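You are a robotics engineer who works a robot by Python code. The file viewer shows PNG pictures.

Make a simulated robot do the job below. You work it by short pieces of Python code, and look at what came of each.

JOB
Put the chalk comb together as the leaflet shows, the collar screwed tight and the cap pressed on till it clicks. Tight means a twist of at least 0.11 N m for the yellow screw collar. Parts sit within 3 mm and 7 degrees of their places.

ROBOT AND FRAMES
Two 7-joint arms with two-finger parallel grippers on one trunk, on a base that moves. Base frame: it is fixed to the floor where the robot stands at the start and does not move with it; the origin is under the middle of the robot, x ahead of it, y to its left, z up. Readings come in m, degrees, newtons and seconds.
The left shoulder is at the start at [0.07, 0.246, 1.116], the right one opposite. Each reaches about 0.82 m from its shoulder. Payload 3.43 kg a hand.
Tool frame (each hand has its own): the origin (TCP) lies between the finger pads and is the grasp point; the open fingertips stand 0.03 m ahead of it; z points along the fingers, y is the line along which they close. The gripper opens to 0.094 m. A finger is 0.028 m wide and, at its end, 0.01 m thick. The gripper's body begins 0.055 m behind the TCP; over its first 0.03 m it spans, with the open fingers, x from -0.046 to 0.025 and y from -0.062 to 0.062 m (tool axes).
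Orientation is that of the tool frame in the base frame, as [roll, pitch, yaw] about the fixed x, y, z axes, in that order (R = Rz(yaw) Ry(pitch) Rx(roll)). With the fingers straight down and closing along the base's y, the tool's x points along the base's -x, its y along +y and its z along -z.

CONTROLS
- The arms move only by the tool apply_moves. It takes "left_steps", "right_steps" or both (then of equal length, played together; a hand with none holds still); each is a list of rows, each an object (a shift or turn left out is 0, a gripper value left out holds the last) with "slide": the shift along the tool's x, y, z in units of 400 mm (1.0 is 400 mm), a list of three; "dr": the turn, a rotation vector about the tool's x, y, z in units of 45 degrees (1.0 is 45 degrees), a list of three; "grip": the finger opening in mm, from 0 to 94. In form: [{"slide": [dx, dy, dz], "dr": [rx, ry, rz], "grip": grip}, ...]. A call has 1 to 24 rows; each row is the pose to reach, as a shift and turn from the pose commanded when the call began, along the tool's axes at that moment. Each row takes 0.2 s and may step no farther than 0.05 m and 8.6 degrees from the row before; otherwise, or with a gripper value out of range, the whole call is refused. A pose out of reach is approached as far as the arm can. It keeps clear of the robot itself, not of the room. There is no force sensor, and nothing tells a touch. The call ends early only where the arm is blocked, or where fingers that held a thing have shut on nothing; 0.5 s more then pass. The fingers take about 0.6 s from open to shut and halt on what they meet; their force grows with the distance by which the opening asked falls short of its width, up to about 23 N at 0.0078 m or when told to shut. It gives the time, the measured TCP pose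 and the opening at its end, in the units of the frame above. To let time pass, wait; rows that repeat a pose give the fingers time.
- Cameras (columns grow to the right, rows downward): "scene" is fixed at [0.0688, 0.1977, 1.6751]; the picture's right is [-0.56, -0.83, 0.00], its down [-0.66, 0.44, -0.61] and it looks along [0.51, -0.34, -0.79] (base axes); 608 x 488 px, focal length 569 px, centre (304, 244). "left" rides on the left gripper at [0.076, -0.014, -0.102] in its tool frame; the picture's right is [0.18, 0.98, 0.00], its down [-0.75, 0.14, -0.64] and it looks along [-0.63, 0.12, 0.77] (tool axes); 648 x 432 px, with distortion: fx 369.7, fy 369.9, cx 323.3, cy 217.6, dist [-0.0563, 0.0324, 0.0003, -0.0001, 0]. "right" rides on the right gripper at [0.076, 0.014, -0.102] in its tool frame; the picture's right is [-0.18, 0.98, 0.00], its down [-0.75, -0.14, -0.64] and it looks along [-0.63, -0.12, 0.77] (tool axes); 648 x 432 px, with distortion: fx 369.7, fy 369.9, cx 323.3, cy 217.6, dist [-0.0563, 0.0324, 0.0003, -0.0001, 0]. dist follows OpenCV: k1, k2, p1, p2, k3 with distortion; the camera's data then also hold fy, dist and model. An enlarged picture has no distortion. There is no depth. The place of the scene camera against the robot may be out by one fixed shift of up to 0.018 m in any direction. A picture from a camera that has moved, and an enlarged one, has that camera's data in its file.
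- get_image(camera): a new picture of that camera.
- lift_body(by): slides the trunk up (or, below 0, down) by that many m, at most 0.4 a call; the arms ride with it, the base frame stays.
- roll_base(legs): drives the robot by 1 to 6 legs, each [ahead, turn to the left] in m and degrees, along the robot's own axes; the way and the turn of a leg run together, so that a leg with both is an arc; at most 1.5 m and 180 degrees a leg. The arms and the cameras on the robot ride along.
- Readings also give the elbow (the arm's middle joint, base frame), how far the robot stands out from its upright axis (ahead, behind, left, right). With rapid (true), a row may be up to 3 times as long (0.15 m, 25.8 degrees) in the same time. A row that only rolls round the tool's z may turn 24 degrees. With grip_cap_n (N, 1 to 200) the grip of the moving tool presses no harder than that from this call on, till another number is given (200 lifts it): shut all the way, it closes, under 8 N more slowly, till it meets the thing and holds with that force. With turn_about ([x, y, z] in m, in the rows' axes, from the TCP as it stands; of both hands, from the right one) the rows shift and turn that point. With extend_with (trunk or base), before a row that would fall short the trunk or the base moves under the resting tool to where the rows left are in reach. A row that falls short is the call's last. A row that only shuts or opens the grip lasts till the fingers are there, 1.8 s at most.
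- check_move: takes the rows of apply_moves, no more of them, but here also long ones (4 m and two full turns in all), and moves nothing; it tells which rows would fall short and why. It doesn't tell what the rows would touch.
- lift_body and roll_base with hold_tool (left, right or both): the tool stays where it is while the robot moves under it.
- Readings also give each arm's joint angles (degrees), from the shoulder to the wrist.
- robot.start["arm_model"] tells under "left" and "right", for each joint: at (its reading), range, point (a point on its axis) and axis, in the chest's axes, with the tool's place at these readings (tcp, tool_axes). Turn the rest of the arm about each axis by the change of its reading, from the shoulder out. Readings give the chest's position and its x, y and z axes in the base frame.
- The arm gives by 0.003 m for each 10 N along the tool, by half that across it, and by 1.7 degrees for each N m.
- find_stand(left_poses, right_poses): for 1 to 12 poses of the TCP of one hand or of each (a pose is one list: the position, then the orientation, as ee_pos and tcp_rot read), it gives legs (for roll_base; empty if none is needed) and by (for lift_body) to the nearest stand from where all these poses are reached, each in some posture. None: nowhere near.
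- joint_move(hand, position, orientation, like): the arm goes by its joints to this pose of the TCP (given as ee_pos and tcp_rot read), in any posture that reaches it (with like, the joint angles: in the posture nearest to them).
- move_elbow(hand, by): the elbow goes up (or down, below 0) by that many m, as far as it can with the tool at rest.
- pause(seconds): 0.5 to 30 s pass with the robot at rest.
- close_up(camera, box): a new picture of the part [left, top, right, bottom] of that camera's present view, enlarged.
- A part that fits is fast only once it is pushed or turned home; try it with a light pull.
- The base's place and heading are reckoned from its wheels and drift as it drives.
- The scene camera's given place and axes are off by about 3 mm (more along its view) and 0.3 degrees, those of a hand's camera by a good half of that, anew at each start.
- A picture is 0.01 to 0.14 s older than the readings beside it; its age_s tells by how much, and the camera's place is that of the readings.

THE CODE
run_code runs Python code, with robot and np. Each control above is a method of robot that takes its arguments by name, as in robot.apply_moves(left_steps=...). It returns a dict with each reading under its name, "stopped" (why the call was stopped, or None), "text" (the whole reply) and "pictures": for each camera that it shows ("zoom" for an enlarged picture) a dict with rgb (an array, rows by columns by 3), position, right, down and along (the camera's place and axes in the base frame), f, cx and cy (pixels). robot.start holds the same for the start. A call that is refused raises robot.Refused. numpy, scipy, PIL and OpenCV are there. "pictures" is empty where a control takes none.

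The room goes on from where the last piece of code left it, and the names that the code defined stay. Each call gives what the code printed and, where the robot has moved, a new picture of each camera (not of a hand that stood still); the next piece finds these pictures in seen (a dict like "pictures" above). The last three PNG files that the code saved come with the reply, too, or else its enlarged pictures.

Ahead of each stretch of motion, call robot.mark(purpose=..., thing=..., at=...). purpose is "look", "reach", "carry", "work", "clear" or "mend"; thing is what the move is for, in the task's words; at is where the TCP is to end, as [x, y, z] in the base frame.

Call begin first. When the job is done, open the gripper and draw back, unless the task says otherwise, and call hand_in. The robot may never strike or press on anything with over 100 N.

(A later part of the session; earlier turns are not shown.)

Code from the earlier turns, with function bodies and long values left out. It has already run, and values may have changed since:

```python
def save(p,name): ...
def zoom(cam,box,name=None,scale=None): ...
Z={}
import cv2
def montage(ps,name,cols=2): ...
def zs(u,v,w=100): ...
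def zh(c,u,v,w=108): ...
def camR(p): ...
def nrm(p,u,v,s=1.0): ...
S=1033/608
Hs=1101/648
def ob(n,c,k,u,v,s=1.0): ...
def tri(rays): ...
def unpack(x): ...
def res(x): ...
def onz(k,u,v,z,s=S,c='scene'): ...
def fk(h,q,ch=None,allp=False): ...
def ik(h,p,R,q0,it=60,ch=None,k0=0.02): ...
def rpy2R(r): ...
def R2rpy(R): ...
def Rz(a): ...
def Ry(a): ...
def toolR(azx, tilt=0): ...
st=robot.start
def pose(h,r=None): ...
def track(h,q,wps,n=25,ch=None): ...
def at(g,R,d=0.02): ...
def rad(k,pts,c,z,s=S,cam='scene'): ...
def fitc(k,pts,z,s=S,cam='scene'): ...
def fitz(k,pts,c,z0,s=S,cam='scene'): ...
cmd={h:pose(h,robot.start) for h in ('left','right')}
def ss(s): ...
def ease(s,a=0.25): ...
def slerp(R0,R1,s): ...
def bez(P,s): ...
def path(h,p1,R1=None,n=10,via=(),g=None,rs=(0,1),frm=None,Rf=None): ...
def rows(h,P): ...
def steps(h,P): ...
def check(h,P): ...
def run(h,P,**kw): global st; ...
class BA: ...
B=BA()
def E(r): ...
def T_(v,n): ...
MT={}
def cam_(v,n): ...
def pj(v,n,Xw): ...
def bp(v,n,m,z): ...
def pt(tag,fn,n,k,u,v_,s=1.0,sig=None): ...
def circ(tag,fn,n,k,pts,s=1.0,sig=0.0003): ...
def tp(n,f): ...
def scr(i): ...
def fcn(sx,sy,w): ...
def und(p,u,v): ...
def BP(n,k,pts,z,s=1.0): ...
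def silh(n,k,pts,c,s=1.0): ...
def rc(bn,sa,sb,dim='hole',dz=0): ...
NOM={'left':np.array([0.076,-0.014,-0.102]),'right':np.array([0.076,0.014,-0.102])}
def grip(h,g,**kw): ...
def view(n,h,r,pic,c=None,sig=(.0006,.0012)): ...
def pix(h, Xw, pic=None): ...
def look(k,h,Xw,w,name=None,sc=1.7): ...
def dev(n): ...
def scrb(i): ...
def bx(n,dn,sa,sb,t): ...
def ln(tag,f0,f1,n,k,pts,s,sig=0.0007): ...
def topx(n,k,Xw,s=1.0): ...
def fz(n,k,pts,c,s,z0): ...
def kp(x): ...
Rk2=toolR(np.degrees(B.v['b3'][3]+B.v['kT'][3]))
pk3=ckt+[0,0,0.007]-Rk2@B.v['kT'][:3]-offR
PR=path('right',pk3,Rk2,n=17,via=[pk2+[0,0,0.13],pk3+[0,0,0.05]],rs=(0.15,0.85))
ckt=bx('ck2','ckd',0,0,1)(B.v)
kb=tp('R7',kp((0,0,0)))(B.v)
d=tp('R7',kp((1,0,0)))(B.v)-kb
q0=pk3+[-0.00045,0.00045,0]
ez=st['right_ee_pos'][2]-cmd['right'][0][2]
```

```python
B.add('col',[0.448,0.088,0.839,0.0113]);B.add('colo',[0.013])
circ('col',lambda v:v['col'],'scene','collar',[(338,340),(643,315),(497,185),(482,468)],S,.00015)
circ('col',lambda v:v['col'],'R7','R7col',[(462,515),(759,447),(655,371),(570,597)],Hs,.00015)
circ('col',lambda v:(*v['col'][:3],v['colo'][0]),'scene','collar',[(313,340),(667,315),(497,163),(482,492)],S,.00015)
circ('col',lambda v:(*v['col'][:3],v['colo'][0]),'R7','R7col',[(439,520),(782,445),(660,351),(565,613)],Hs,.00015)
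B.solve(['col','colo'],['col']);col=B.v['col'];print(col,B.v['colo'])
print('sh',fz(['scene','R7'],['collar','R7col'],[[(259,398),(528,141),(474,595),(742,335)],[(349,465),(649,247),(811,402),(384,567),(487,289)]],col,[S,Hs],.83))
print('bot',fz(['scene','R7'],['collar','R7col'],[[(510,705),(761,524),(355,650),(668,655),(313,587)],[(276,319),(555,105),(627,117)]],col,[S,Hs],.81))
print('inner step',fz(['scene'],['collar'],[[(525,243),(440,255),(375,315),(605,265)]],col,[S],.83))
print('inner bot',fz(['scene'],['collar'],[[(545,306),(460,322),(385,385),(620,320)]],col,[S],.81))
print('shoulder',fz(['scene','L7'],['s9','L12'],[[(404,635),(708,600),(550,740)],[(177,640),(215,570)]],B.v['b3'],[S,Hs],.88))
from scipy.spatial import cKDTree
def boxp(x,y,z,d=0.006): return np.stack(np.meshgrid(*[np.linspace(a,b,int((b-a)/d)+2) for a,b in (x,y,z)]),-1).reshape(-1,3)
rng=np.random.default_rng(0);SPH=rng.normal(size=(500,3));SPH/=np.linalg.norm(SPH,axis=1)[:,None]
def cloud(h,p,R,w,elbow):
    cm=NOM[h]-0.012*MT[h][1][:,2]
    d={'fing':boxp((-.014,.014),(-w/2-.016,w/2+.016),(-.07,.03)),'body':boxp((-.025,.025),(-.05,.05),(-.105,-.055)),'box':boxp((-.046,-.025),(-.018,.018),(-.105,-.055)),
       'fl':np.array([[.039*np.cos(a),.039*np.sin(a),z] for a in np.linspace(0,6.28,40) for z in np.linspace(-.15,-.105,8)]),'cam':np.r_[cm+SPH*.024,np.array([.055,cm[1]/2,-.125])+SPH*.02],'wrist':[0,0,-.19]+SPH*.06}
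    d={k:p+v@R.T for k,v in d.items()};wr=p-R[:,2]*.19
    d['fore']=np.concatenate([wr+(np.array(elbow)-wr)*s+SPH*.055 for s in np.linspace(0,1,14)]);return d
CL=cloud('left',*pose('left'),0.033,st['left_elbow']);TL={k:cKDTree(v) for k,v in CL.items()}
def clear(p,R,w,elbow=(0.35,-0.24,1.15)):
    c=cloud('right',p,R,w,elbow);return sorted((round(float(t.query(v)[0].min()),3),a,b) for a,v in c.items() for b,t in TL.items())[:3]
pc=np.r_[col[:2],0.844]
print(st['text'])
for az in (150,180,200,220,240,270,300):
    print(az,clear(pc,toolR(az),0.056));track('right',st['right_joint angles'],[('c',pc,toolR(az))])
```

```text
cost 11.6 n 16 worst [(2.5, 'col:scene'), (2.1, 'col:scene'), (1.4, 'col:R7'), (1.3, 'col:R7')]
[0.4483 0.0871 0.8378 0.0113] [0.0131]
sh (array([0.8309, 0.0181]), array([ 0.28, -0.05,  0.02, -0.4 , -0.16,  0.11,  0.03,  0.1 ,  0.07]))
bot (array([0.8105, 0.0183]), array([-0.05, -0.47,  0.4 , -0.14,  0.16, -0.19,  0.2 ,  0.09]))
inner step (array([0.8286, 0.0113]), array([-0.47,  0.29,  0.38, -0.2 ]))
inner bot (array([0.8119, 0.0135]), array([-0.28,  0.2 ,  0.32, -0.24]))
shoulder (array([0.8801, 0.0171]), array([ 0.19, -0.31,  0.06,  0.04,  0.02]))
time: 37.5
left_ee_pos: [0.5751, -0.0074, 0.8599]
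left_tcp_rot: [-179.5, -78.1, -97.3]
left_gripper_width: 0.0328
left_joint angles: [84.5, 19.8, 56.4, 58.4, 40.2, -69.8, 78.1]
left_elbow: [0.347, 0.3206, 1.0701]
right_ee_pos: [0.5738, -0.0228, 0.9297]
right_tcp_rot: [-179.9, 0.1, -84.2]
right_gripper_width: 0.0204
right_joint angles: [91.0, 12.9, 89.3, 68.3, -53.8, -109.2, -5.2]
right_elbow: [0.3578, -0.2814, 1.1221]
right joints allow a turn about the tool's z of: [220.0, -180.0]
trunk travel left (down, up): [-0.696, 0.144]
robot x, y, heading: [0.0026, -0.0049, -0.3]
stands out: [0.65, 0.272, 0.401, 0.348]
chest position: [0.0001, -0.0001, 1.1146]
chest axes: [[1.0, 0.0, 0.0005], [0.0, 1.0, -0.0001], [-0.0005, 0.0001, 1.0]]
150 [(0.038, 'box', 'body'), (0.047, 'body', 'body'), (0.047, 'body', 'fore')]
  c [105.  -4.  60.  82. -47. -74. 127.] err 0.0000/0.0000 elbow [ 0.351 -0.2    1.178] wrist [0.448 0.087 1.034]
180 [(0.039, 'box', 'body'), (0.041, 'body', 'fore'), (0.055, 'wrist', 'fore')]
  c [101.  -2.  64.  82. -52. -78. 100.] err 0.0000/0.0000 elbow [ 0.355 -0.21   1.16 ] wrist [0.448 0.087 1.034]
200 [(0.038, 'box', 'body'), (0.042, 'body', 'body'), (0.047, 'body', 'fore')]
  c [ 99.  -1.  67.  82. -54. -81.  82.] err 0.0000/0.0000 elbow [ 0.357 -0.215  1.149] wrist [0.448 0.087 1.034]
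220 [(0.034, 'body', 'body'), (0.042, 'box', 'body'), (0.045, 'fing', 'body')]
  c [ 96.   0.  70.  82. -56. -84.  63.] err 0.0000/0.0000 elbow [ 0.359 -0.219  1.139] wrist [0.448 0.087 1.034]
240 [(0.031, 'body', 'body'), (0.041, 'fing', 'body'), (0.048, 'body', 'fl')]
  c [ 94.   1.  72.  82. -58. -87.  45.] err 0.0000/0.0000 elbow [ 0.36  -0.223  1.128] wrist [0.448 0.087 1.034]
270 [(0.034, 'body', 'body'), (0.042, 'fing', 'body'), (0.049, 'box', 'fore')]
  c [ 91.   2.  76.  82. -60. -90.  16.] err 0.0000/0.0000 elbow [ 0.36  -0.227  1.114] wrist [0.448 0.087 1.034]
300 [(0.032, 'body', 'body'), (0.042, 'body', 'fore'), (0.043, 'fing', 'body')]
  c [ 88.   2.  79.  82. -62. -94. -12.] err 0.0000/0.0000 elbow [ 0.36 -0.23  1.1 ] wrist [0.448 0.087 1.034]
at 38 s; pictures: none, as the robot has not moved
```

```python
Rc=toolR(-72);offR=np.array([0.0005,-0.001,0.0006])
pc=np.r_[col[:2],0.845]-offR;prec=pc+[0,0,0.034]
pn=cmd['right'][0]+[0,0,0.0015]
PR=path('right',prec,Rc,n=20,via=[pn+[0,0,0.09],pn+[-0.01,0,0.10],prec+[-0.005,-0.03,0.14],prec+[0,0,0.07]],rs=(0.25,0.9),frm=(pn,Rk2));check('right',PR)
b3=B.v['b3'];asm=cKDTree(np.array([b3[:3]+[.011*np.cos(a),.011*np.sin(a),z] for a in np.linspace(0,6.28,20) for z in np.linspace(0,.04,12)]))
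def fingers(p,R,w): return p+np.r_[boxp((-.014,.014),(w/2,w/2+.012),(-.055,.03),.003),boxp((-.014,.014),(-w/2-.012,-w/2),(-.055,.03),.003)]@R.T
for p,R,g in PR: print(p,round(asm.query(fingers(p,R,.056))[0].min(),3),clear(p,R,.056)[0])
```

```text
max step (np.float64(0.021881289658744363), np.float64(1.1162471944559451))
every row is in reach
[ 0.5727 -0.0216  0.9325] 0.016 (0.026, 'fing', 'fing')
[ 0.5727 -0.0216  0.9409] 0.016 (0.034, 'fing', 'fing')
[ 0.5722 -0.0215  0.9537] 0.016 (0.047, 'fing', 'fing')
[ 0.5706 -0.0208  0.969 ] 0.015 (0.058, 'fing', 'body')
[ 0.5666 -0.0187  0.9847] 0.021 (0.059, 'fing', 'cam')
[ 0.5591 -0.0143  0.9971] 0.031 (0.054, 'fing', 'cam')
[ 0.5486 -0.0077  1.005 ] 0.039 (0.048, 'fing', 'cam')
[0.5357 0.0012 1.0085] 0.043 (0.043, 'fing', 'cam')
[0.521  0.0119 1.0081] 0.046 (0.04, 'fing', 'cam')
[0.5056 0.0239 1.0039] 0.053 (0.042, 'fing', 'cam')
[0.4905 0.0366 0.9962] 0.064 (0.05, 'fing', 'cam')
[0.4768 0.0492 0.9852] 0.077 (0.056, 'fing', 'body')
[0.4653 0.061  0.9709] 0.092 (0.047, 'fing', 'body')
[0.4567 0.0713 0.9539] 0.106 (0.039, 'fing', 'body')
[0.4511 0.0794 0.9344] 0.116 (0.037, 'fing', 'body')
[0.4486 0.0846 0.9151] 0.123 (0.041, 'fing', 'body')
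[0.4479 0.087  0.8993] 0.126 (0.042, 'fing', 'body')
[0.4478 0.0879 0.8877] 0.126 (0.042, 'fing', 'body')
[0.4478 0.0881 0.8807] 0.127 (0.042, 'fing', 'body')
[0.4478 0.0881 0.8784] 0.127 (0.042, 'fing', 'body')
at 38 s; pictures: scene
```

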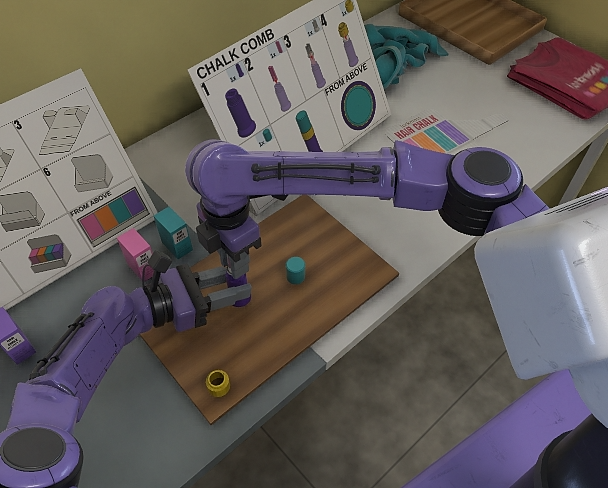

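```python
robot.mark(purpose='clear',thing='grey comb',at=[float(x) for x in pn])
run('right',[(pn,Rk2,None),(pn,Rk2,56)])
assert st['right_gripper_width']>0.05
robot.mark(purpose='reach',thing='yellow screw collar',at=[float(x) for x in pc])
run('right',PR);ST12=st
look('R9','right',col[:3]-[0,0,0.01],170,'a.png');look('L13','left',B.v['b3'][:3]+[0,0,0.003],180,'b.png');look('s13','scene',prec+[0,0,0.0],130,'c.png')
view('R9','right',st,Z['R9'],cmd['right'])
```

```text
right t 38.2 stopped None pos [ 0.5737 -0.0226  0.9295] err mm [ 0.9 -1.   0. ] deg [-0.42  0.16 -0.07] w 0.0564 q [91.2, 12.5, 89.0, 67.8, -53.3, -109.7, -5.0] chest [0.0003, -0.0001, 1.1146]
right t 42.6 stopped None pos [0.4487 0.0871 0.8785] err mm [ 0.9 -1.   0.1] deg [-0.38 -0.12 -0.2 ] w 0.0564 q [87.7, 3.4, 85.0, 83.2, -59.9, -102.5, 4.1] chest [0.0003, -0.0001, 1.1146]
at 43 s; pictures: scene, right, a.png, b.png, c.png
```

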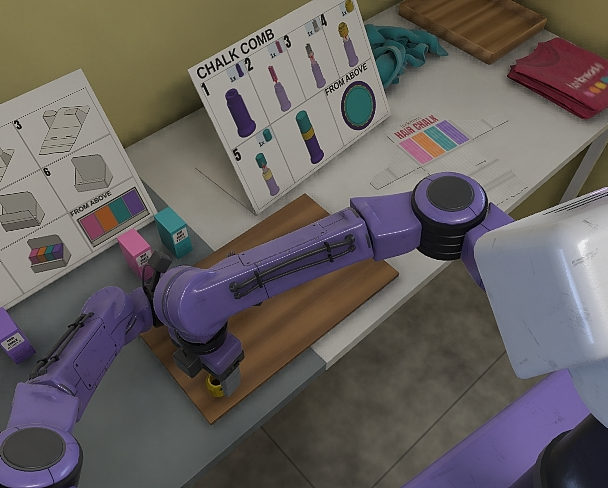

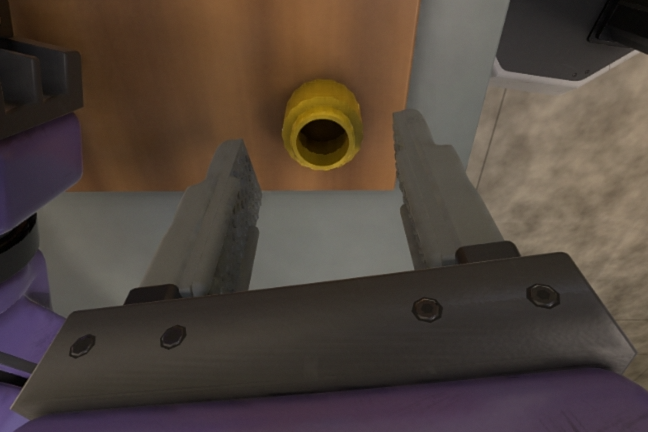

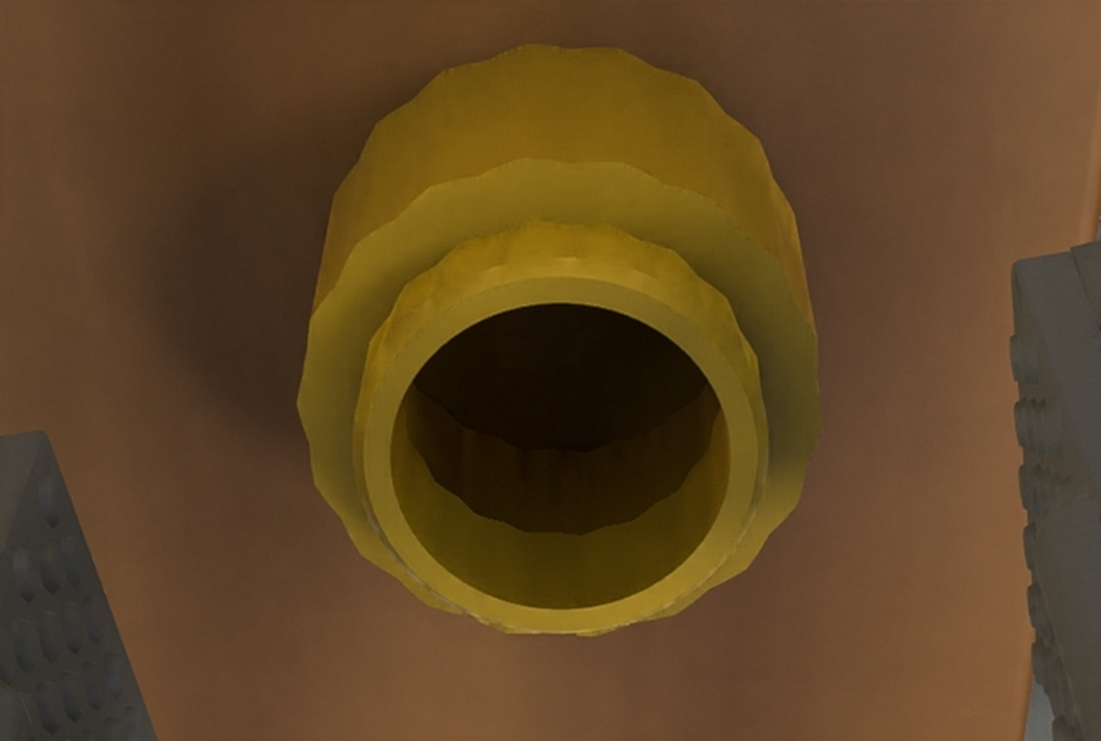

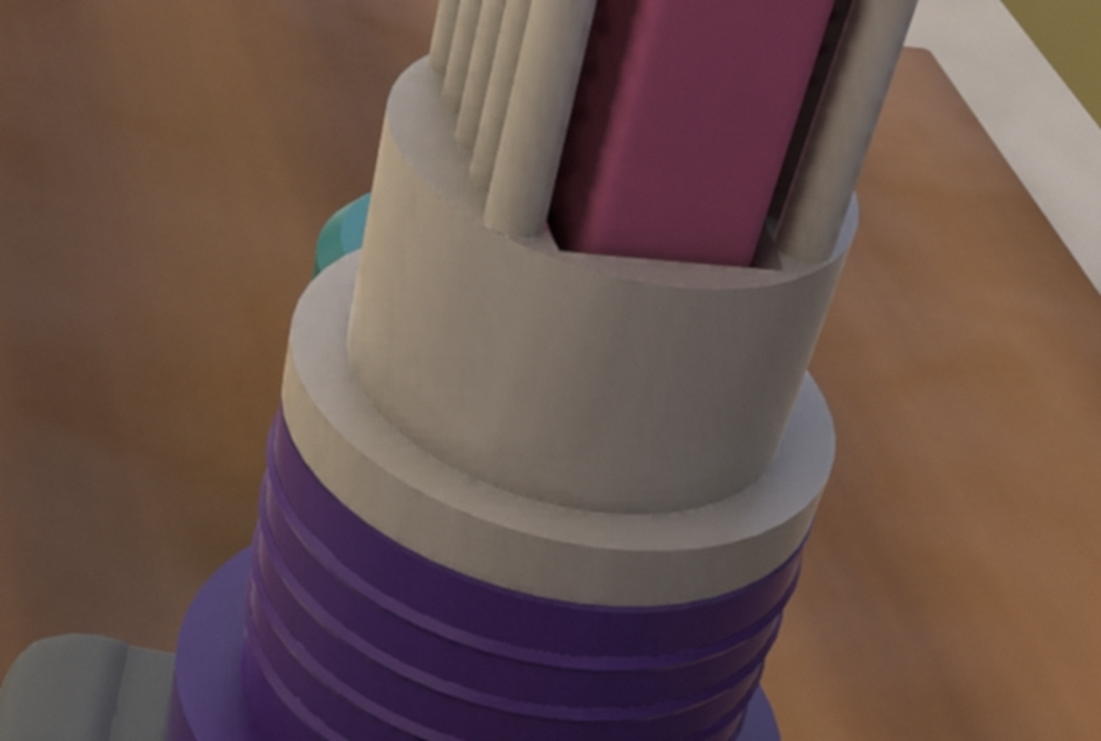

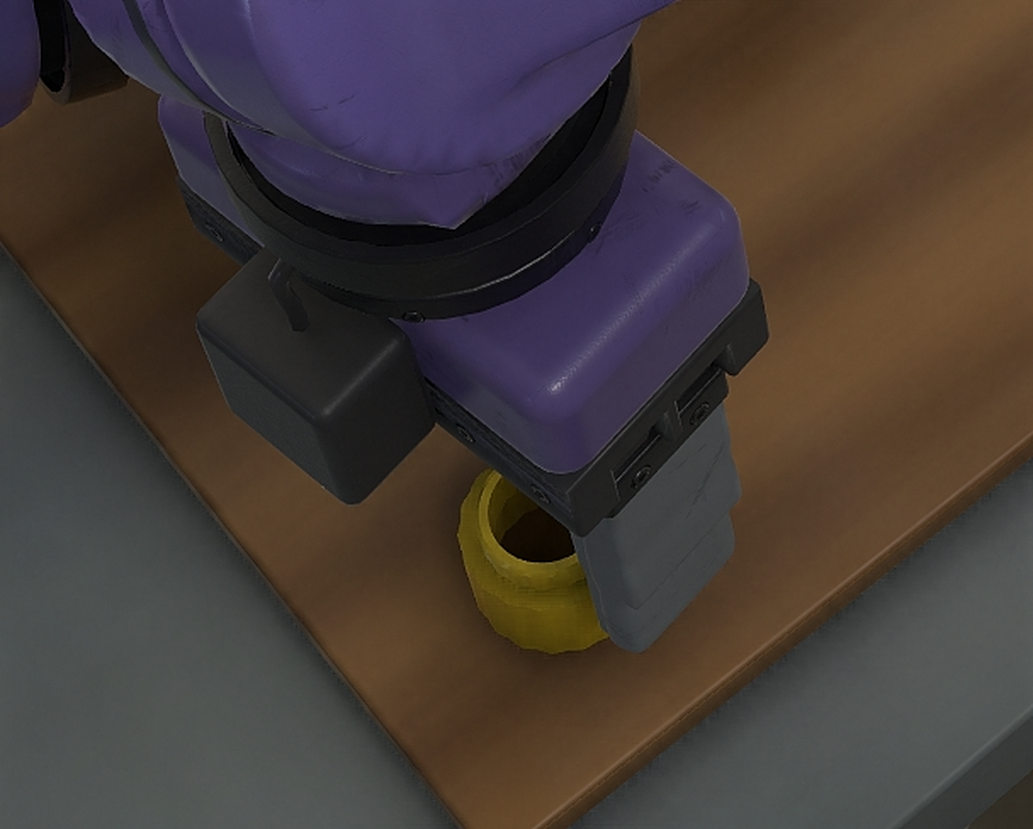

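```python
circ('col',lambda v:v['col'],'R9','R9',[(390,460),(731,452),(562,303),(560,609)],Hs,.0001)
circ('col',lambda v:(*v['col'][:2],0.810,0.0183),'R9','R9',[(527,42),(617,47),(441,69),(698,80)],Hs,.0003)
for i,a in [(0,(542,493)),(1,(465,431)),(3,(215,232))]: pt('scrR9',tp('R9',scrb(i)),'scene','s13',*a,S,.0004)
B.solve();col=B.v['col'];p,R=T_(B.v,'R9');print(dev('R9'),col,(col[:3]-p)*1e3,R.T@(col[:3]-p)*1e3,B.v['right'])
print('step',BP('R9','R9',[(560,534)],0.829,Hs)-col[:3],BP('R9','R9',[(560,451)],0.810,Hs)-col[:3])
```

```text
cost 58.8 n 602 worst [(1.6, 'cmd:R7'), (1.6, 'cmd:R1'), (1.5, 'cmd:R9'), (1.5, 'ck2:R7'), (1.4, 'kT:R6'), (1.4, 'cmd:L1')]
(array([ 0.5828, -0.9684,  0.5104]), array([-0.3782, -0.1709, -0.1683])) [0.4485 0.0873 0.8378 0.0113] [  0.0484   0.1355 -41.1212] [-0.4102 -0.0544 41.1194] [-0.0007  0.0003  0.0027 -0.0006 -0.0018 -0.0011]
step [[-0.0013  0.0103 -0.0088]] [[-0.0016  0.0138 -0.0278]]
at 43 s; pictures: none, as the robot has not moved
```

```python
Rc2=E(np.radians([0.3,0.12,0]))@Rc
run('right',path('right',pc+[0,0.0001,0],Rc2,n=5))
grip('right',0,grip_cap_n=14);ST13=st
look('R10','right',col[:3]-[0,0,0.01],190,'a.png');look('s14','scene',pc+[0,0,0.0],100,'b.png')
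view('R10','right',st,Z['R10'],cmd['right']);print(st['text'])
```

```text
right t 44.0 stopped None pos [0.4491 0.0866 0.8439] err mm [ 1.3 -1.6 -0.5] deg [-0.46  0.04 -0.3 ] w 0.0564 q [83.5, 3.1, 83.7, 81.7, -64.8, -99.5, 2.0] chest [-0.0004, 0.0004, 1.1166]
right t 45.2 stopped None pos [0.4484 0.087  0.8445] err mm [ 0.6 -1.2  0.1] deg [-0.14 -0.28 -0.2 ] w 0.0354 q [83.5, 3.5, 83.7, 82.1, -65.1, -99.0, 1.9] chest [-0.0004, 0.0005, 1.1166]
time: 45.2
left_ee_pos: [0.5752, -0.0073, 0.8599]
left_tcp_rot: [-179.6, -78.1, -97.1]
left_gripper_width: 0.0328
left_joint angles: [84.3, 19.6, 56.4, 58.1, 40.2, -70.0, 78.1]
left_elbow: [0.3474, 0.3197, 1.0751]
right_ee_pos: [0.4484, 0.087, 0.8445]
right_tcp_rot: [-179.8, 0.1, -72.2]
right_gripper_width: 0.0354
right_joint angles: [83.5, 3.5, 83.7, 82.1, -65.1, -99.0, 1.9]
right_elbow: [0.3587, -0.2325, 1.0834]
right joints allow a turn about the tool's z of: [200.0, -180.0]
trunk travel left (down, up): [-0.696, 0.144]
robot x, y, heading: [0.0026, -0.0049, -0.3]
stands out: [0.65, 0.272, 0.4, 0.309]
chest position: [-0.0004, 0.0005, 1.1166]
chest axes: [[1.0, 0.0, 0.0002], [0.0, 1.0, -0.0002], [-0.0002, 0.0002, 1.0]]
at 45 s; pictures: scene, right, a.png, b.png
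```

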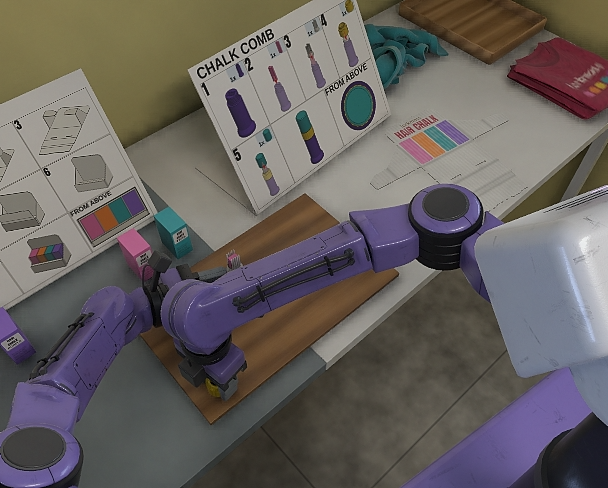

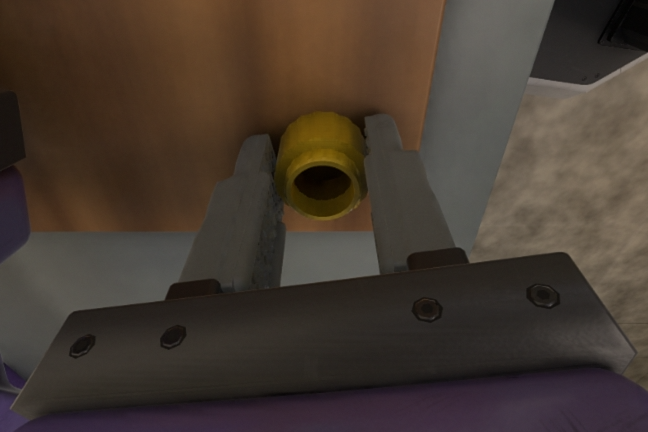

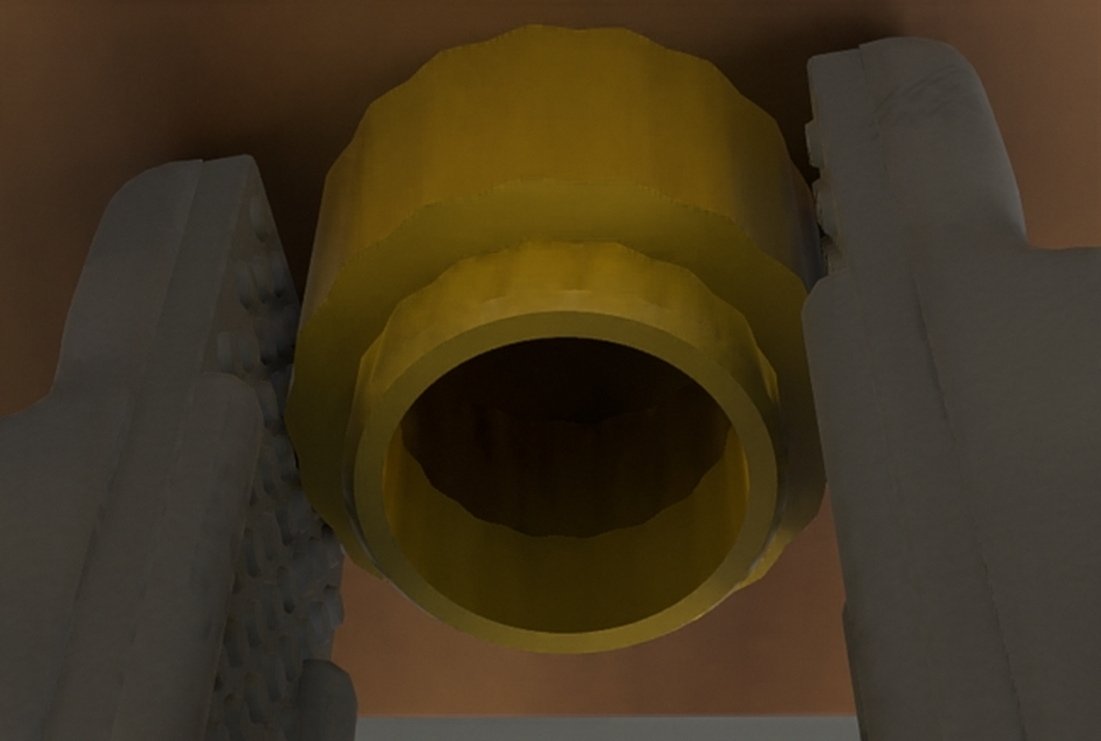

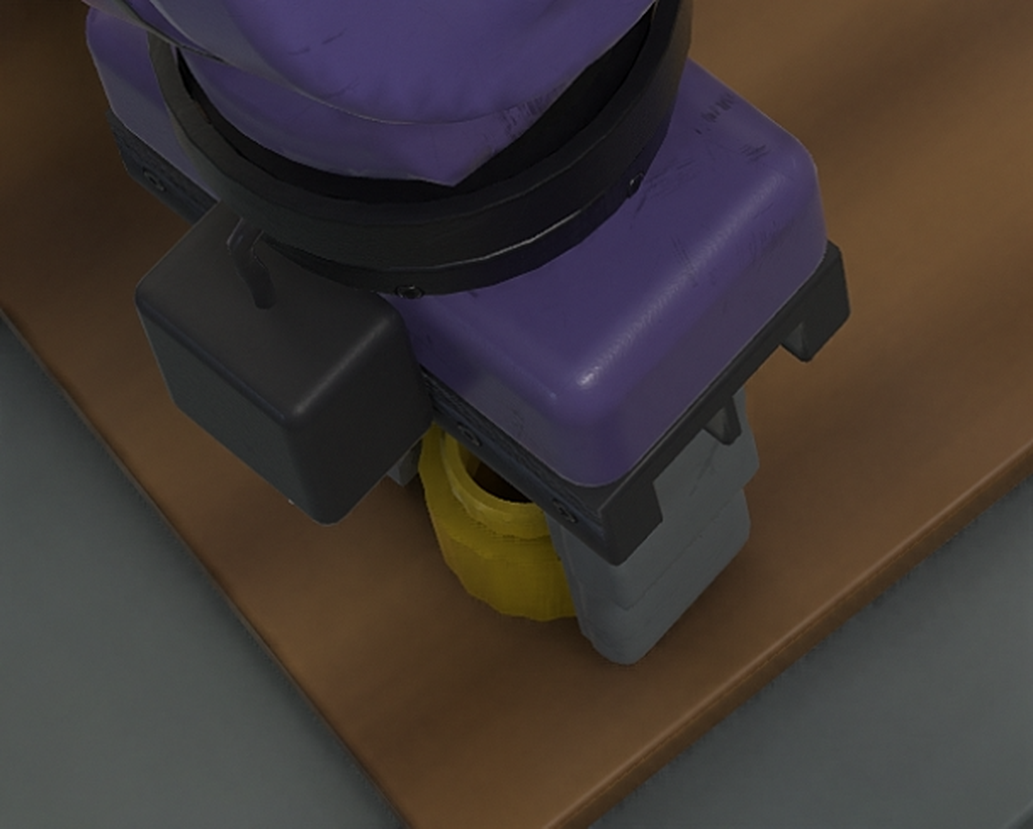

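```python
def drawbox(n,k,vn,lo,hi,sc=2):
    a=cv2.resize(Z[k]['rgb'],None,None,sc,sc,cv2.INTER_CUBIC);a=(255*(a/255.)**0.7).astype(np.uint8);o,R=cam_(B.v,vn)
    V=np.array([[x,y,z] for x in (lo[0],hi[0]) for y in (lo[1],hi[1]) for z in (lo[2],hi[2])]);U=topx(n,k,o+V@R.T,sc)
    for i in range(8):
        for j in range(i):
            if bin(i^j).count('1')==1: cv2.line(a,tuple(U[i].astype(int)),tuple(U[j].astype(int)),(255,0,0) if (i&1 and j&1) else (0,255,0),1)
    c=U.mean(0).astype(int);a=np.pad(a,((250,250),(250,250),(0,0)));return {'rgb':a[c[1]:c[1]+500,c[0]:c[0]+500]}
look('s15','scene',cam_(B.v,'L7')[0],90)
lo,hi=(-.013,-.013,-.024),(.013,.013,-.001)
montage([drawbox('scene','rh','R0',lo,hi,3),drawbox('scene','lf','L0',lo,hi,2),drawbox('scene','s15','L7',lo,hi,2)],'a.png',3)
print(cam_(B.v,'L7')[0])
```

```text
a.png 500 500
[0.5999 0.0749 0.9556]
at 45 s; pictures: a.png
```

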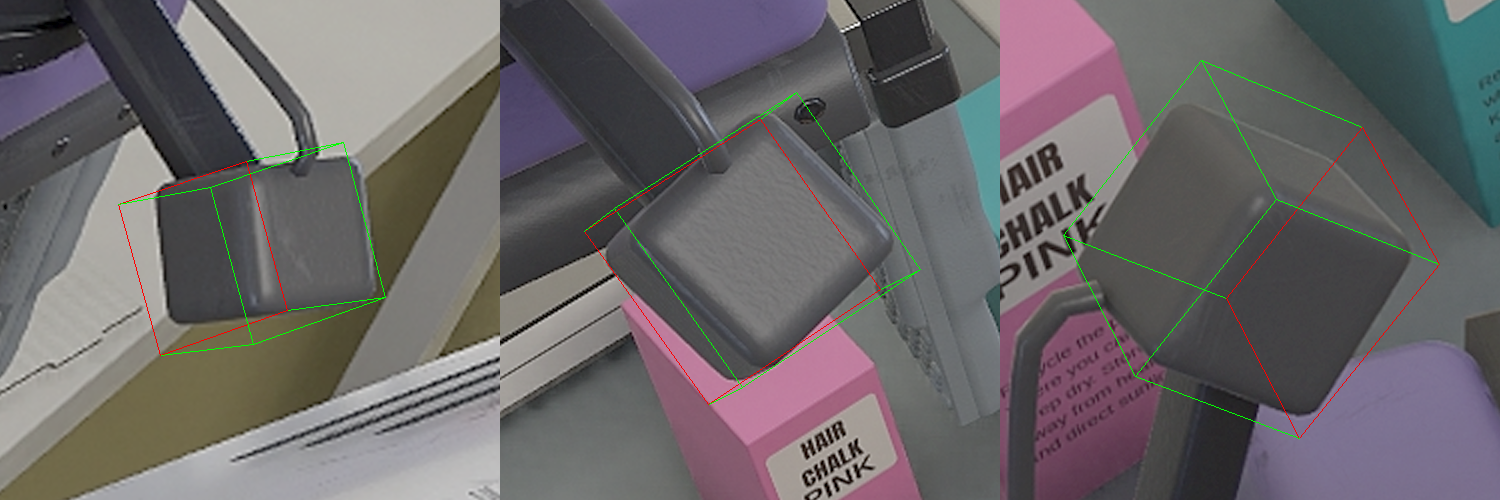

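```python
B.add('cT',[0,0,0.035],[.002,.001,.002])
circ('cT',lambda v:(*tp('R10',lambda v:v['cT']-[0,0,0.0278])(v),0.0113),'R10','R10',[(383,482),(749,488),(562,337),(570,633)],Hs,.0001)
for i,a in [(0,(565,511)),(1,(470,432)),(3,(153,181))]: pt('scrR10',tp('R10',scrb(i)),'scene','s14',*a,S,.0004)
B.f.append(('cTz',lambda v:np.array([(tp('R10',lambda v:v['cT'])(v)[2]-0.810)/.0002])))
B.solve(['cT','R10'],['cT','scrR10','cmd:R10']);print(B.v['cT'],dev('R10'))
def cloud(h,p,R,w,elbow):
    cm=NOM[h]+B.v[h][:3]
    d={'fing':boxp((-.014,.014),(-w/2-.016,w/2+.016),(-.07,.03)),'body':boxp((-.025,.025),(-.05,.05),(-.105,-.055)),'box':boxp((-.046,-.025),(-.018,.018),(-.105,-.052)),
       'fl':np.array([[.039*np.cos(a),.039*np.sin(a),z] for a in np.linspace(0,6.28,40) for z in np.linspace(-.15,-.105,8)]),'cam':np.r_[cm+boxp((-.013,.013),(-.013,.013),(-.024,0),.004)@MT[h][1].T,np.array([.055,cm[1]/2,-.125])+SPH*.015],'wrist':[0,0,-.19]+SPH*.06}
    d={k:p+v@R.T for k,v in d.items()};wr=p-R[:,2]*.19
    d['fore']=np.concatenate([wr+(np.array(elbow)-wr)*s+SPH*.055 for s in np.linspace(0,1,14)]);return d
CL=cloud('left',*pose('left'),0.033,st['left_elbow']);TL={k:cKDTree(v) for k,v in CL.items()}
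b3=B.v['b3'];AZ0=62
pc3=np.r_[b3[:2],0.944+0.035]-offR
PR=path('right',pc3,n=24,via=[pc+[0,0,0.13],pc+[-0.005,-0.03,0.19],pc3+[-0.01,0,0.03],pc3+[0,0,0.03]],rs=(0.2,0.98),Rf=lambda u:slerp(Rc2,toolR(AZ0),u));check('right',PR)
for p,R,g in PR[::2]: print(p,clear(p,R,.036)[0])
for az in range(62,-300,-30): print(az,clear(np.r_[b3[:2],0.915],toolR(az),.036)[:3])
```

```text
cost 3.2 n 26 worst [(1.1, 'cmd:R10'), (0.9, 'scrR10:scene'), (0.7, 'scrR10:scene'), (0.3, 'scrR10:scene'), (0.1, 'cTz'), (0.1, 'cT:R10')]
[-0.0012 -0.0001  0.0348] (array([ 0.8512, -1.7122,  0.4033]), array([-0.1743, -0.191 , -0.1873]))
max step (np.float64(0.02344336951523941), np.float64(8.42132939675799))
every row is in reach
[0.4478 0.0882 0.8474] (0.032, 'body', 'body')
[0.4478 0.0877 0.8703] (0.039, 'body', 'body')
[0.4489 0.084  0.9101] (0.049, 'body', 'fore')
[0.4556 0.0728 0.9539] (0.048, 'fing', 'body')
[0.4708 0.0553 0.984 ] (0.06, 'fing', 'body')
[0.4931 0.0346 1.0008] (0.065, 'fing', 'cam')
[0.5187 0.0141 1.0073] (0.052, 'fing', 'cam')
[ 0.5427 -0.0032  1.0067] (0.047, 'fing', 'cam')
[ 0.5609 -0.0148  1.0012] (0.05, 'fing', 'cam')
[ 0.5705 -0.0201  0.9925] (0.056, 'fing', 'cam')
[ 0.5729 -0.0211  0.9842] (0.064, 'fing', 'cam')
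[ 0.5731 -0.0212  0.9791] (0.065, 'fing', 'body')
62 [(0.009, 'fing', 'fing'), (0.035, 'cam', 'cam'), (0.038, 'fing', 'body')]
32 [(0.007, 'fing', 'fing'), (0.028, 'fing', 'body'), (0.037, 'body', 'cam')]
2 [(0.007, 'fing', 'fing'), (0.028, 'fing', 'body'), (0.036, 'body', 'cam')]
-28 [(0.007, 'fing', 'fing'), (0.027, 'fing', 'body'), (0.034, 'body', 'cam')]
-58 [(0.008, 'fing', 'fing'), (0.032, 'fing', 'body'), (0.039, 'body', 'cam')]
-88 [(0.01, 'fing', 'fing'), (0.04, 'box', 'cam'), (0.045, 'fing', 'body')]
-118 [(0.009, 'fing', 'fing'), (0.038, 'fing', 'body'), (0.039, 'box', 'cam')]
-148 [(0.007, 'fing', 'fing'), (0.028, 'fing', 'body'), (0.037, 'body', 'cam')]
-178 [(0.007, 'fing', 'fing'), (0.028, 'fing', 'body'), (0.036, 'body', 'cam')]
-208 [(0.007, 'fing', 'fing'), (0.027, 'fing', 'body'), (0.034, 'body', 'cam')]
-238 [(0.008, 'fing', 'fing'), (0.032, 'fing', 'body'), (0.039, 'body', 'cam')]
-268 [(0.01, 'fing', 'fing'), (0.027, 'cam', 'cam'), (0.045, 'fing', 'body')]
-298 [(0.009, 'fing', 'fing'), (0.035, 'cam', 'cam'), (0.038, 'fing', 'body')]
at 45 s; pictures: scene
```

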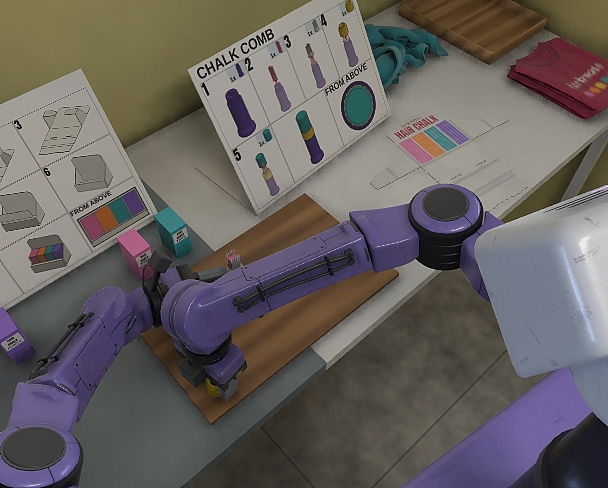

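```python
cT=B.v['cT'].copy()
pc3=np.r_[b3[:2],0.944]-toolR(AZ0)@cT-offR
PR=path('right',pc3,n=24,via=[pc+[0,0,0.13],pc+[-0.005,-0.03,0.19],pc3+[-0.01,0,0.03],pc3+[0,0,0.03]],rs=(0.2,0.98),Rf=lambda u:slerp(Rc2,toolR(AZ0),u))
robot.mark(purpose='carry',thing='yellow screw collar',at=[float(b3[0]),float(b3[1]),0.92])
run('right',PR);ST14=st
look('R11','right',b3[:3]+[0,0,0.04],240,'a.png');look('s16','scene',b3[:3]+[0,0,0.05],100,'b.png');look('L16','left',b3[:3]+[0,0,0.003],180)
view('R11','right',st,Z['R11'],cmd['right']);print([l for l in st['text'].split('\n') if 'allow' in l])
```

```text
right t 50.4 stopped None pos [ 0.5727 -0.0215  0.9778] err mm [-1.2 -1.4 -0.4] deg [-0.27 -0.08 -0.1 ] w 0.0354 q [79.5, 8.2, 116.0, 66.8, -57.9, -137.8, -136.6] chest [-0.0004, 0.0003, 1.1167]
["right joints allow a turn about the tool's z of: [360.0, -50.0]"]
at 50 s; pictures: scene, right, a.png, b.png
```

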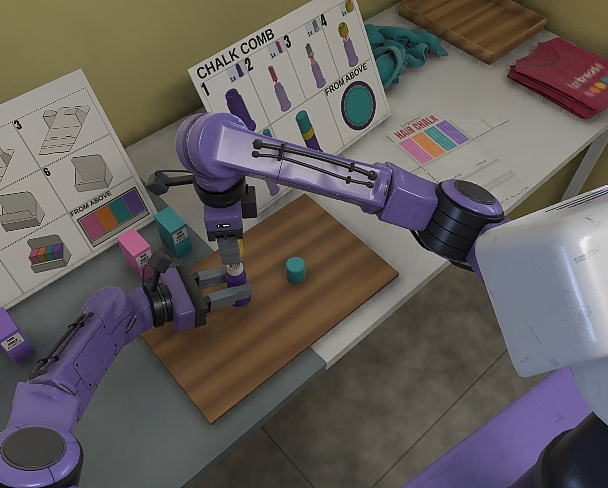

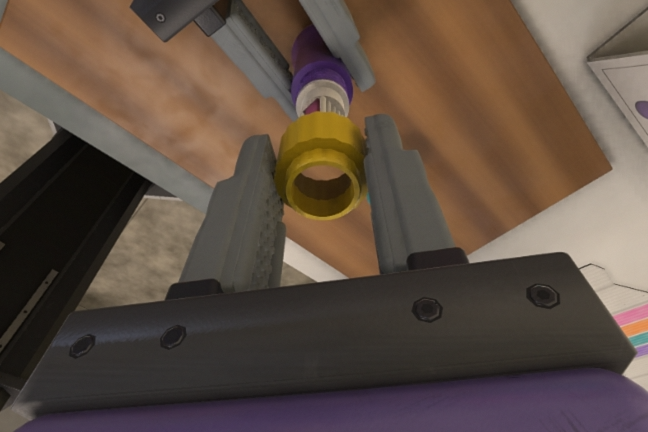

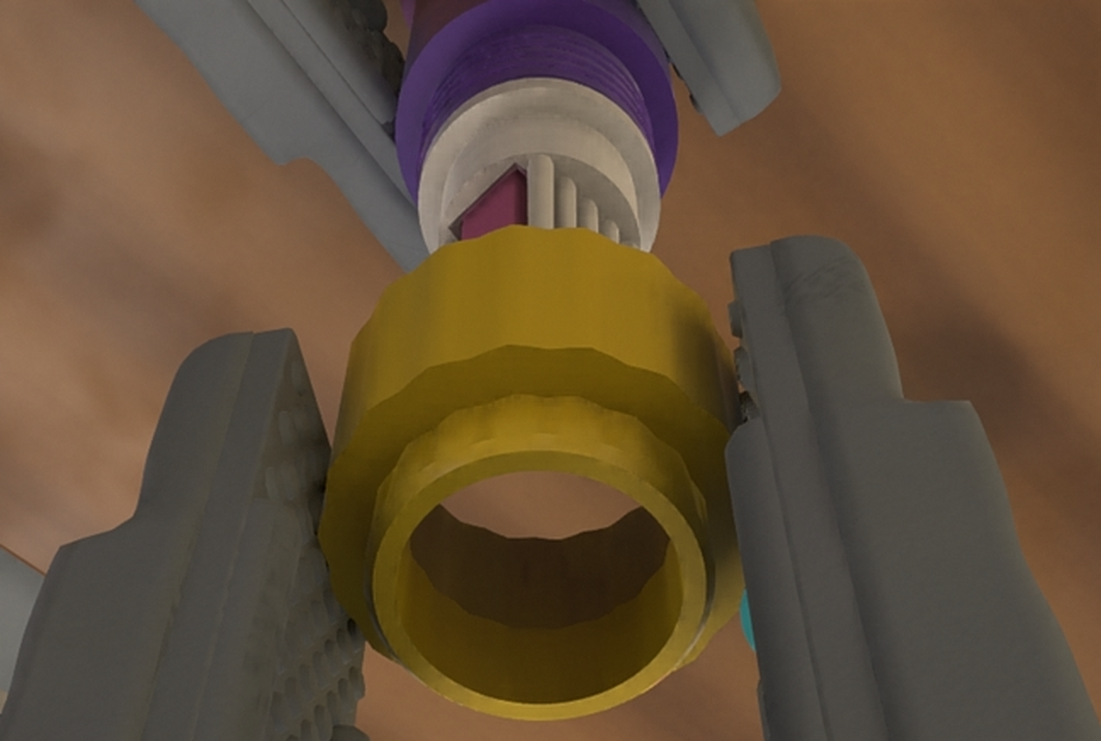

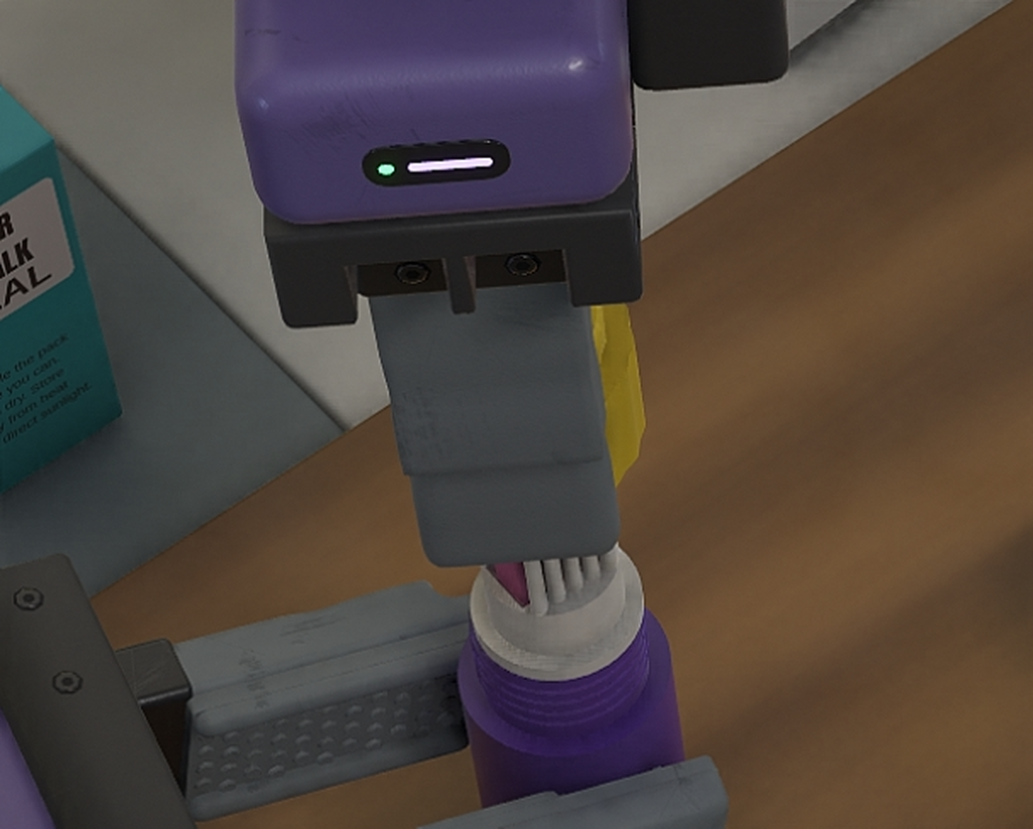

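```python
B.add('kb',b3[:3],[.0005,.0005,.0001])
def kc(dz,r): return lambda v:(v['kb'][0],v['kb'][1],v['kb'][2]+dz,r)
circ('kb',kc(.003,.0135),'L7','L13',[(288,335),(835,440),(650,549),(400,460)],Hs,.0002)
circ('kb',kc(.003,.0135),'scene','s16',[(469,603),(644,592),(558,668)],S,.0002)
circ('kb',kc(.003,.0135),'R11','R11',[(418,210),(661,205),(540,86)],Hs,.00015)
circ('kb',kc(0,.0135),'R11','R11',[(540,77)],Hs,.00015)
circ('kb',lambda v:(*v['b3'][:2],v['b3'][2]-.016,.017),'R11','R11',[(395,135),(679,130),(450,22)],Hs,.0002)
circ('cT',lambda v:(*tp('R11',lambda v:v['cT']-[0,0,0.0278])(v),0.0113),'R11','R11',[(397,586),(685,590),(540,471),(545,704)],Hs,.0001)
circ('cT',lambda v:(*tp('R11',lambda v:v['cT'])(v),0.0182),'scene','s16',[(645,430),(638,457),(622,481)],S,.0003)
B.solve(['cT','R10','R11','kb'],['cT','kb','scrR10','cmd:R10','cmd:R11']);print(B.v['cT'],dev('R11'))
cb=tp('R11',lambda v:v['cT'])(B.v);print((cb-B.v['kb'])*1e3,(B.v['kb']-b3[:3])*1e3,B.sd['R11'])
```

```text
cost 19.7 n 62 worst [(5.3, 'kb:L7'), (1.7, 'cmd:R11'), (1.5, 'kb:scene'), (1.1, 'cmd:R10'), (1.1, 'cT:scene'), (1.0, 'scrR10:scene')]
[-0.001  -0.      0.0345] (array([ 0.4017, -1.1433,  0.7376]), array([-0.2152, -0.094 , -0.0561]))
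[ 0.1273  0.2603 48.4117] [ 0.0361 -0.3636  0.1299] [0.0001 0.0002 0.0003 0.0011 0.0011 0.0011]
at 50 s; pictures: none, as the robot has not moved
```

```python
pc4=pc3+[-0.0001,-0.0001,-0.0425]
run('right',path('right',pc4,n=9));ST15=st
look('R12','right',b3[:3]+[0,0,0.02],220,'a.png');look('s17','scene',b3[:3]+[0,0,0.02],80,'b.png');look('L17','left',b3[:3]+[0,0,0.003],216,'c.png')
view('R12','right',st,Z['R12'],cmd['right'])
```

```text
right t 52.6 stopped None pos [ 0.5742 -0.0209  0.9375] err mm [ 0.4 -0.7  1.8] deg [-0.18 -0.13 -0.1 ] w 0.0354 q [74.2, 8.2, 116.8, 67.6, -65.5, -133.5, -140.3] chest [0.0004, 0.0005, 1.116]
at 53 s; pictures: scene, right, a.png, b.png, c.png
```

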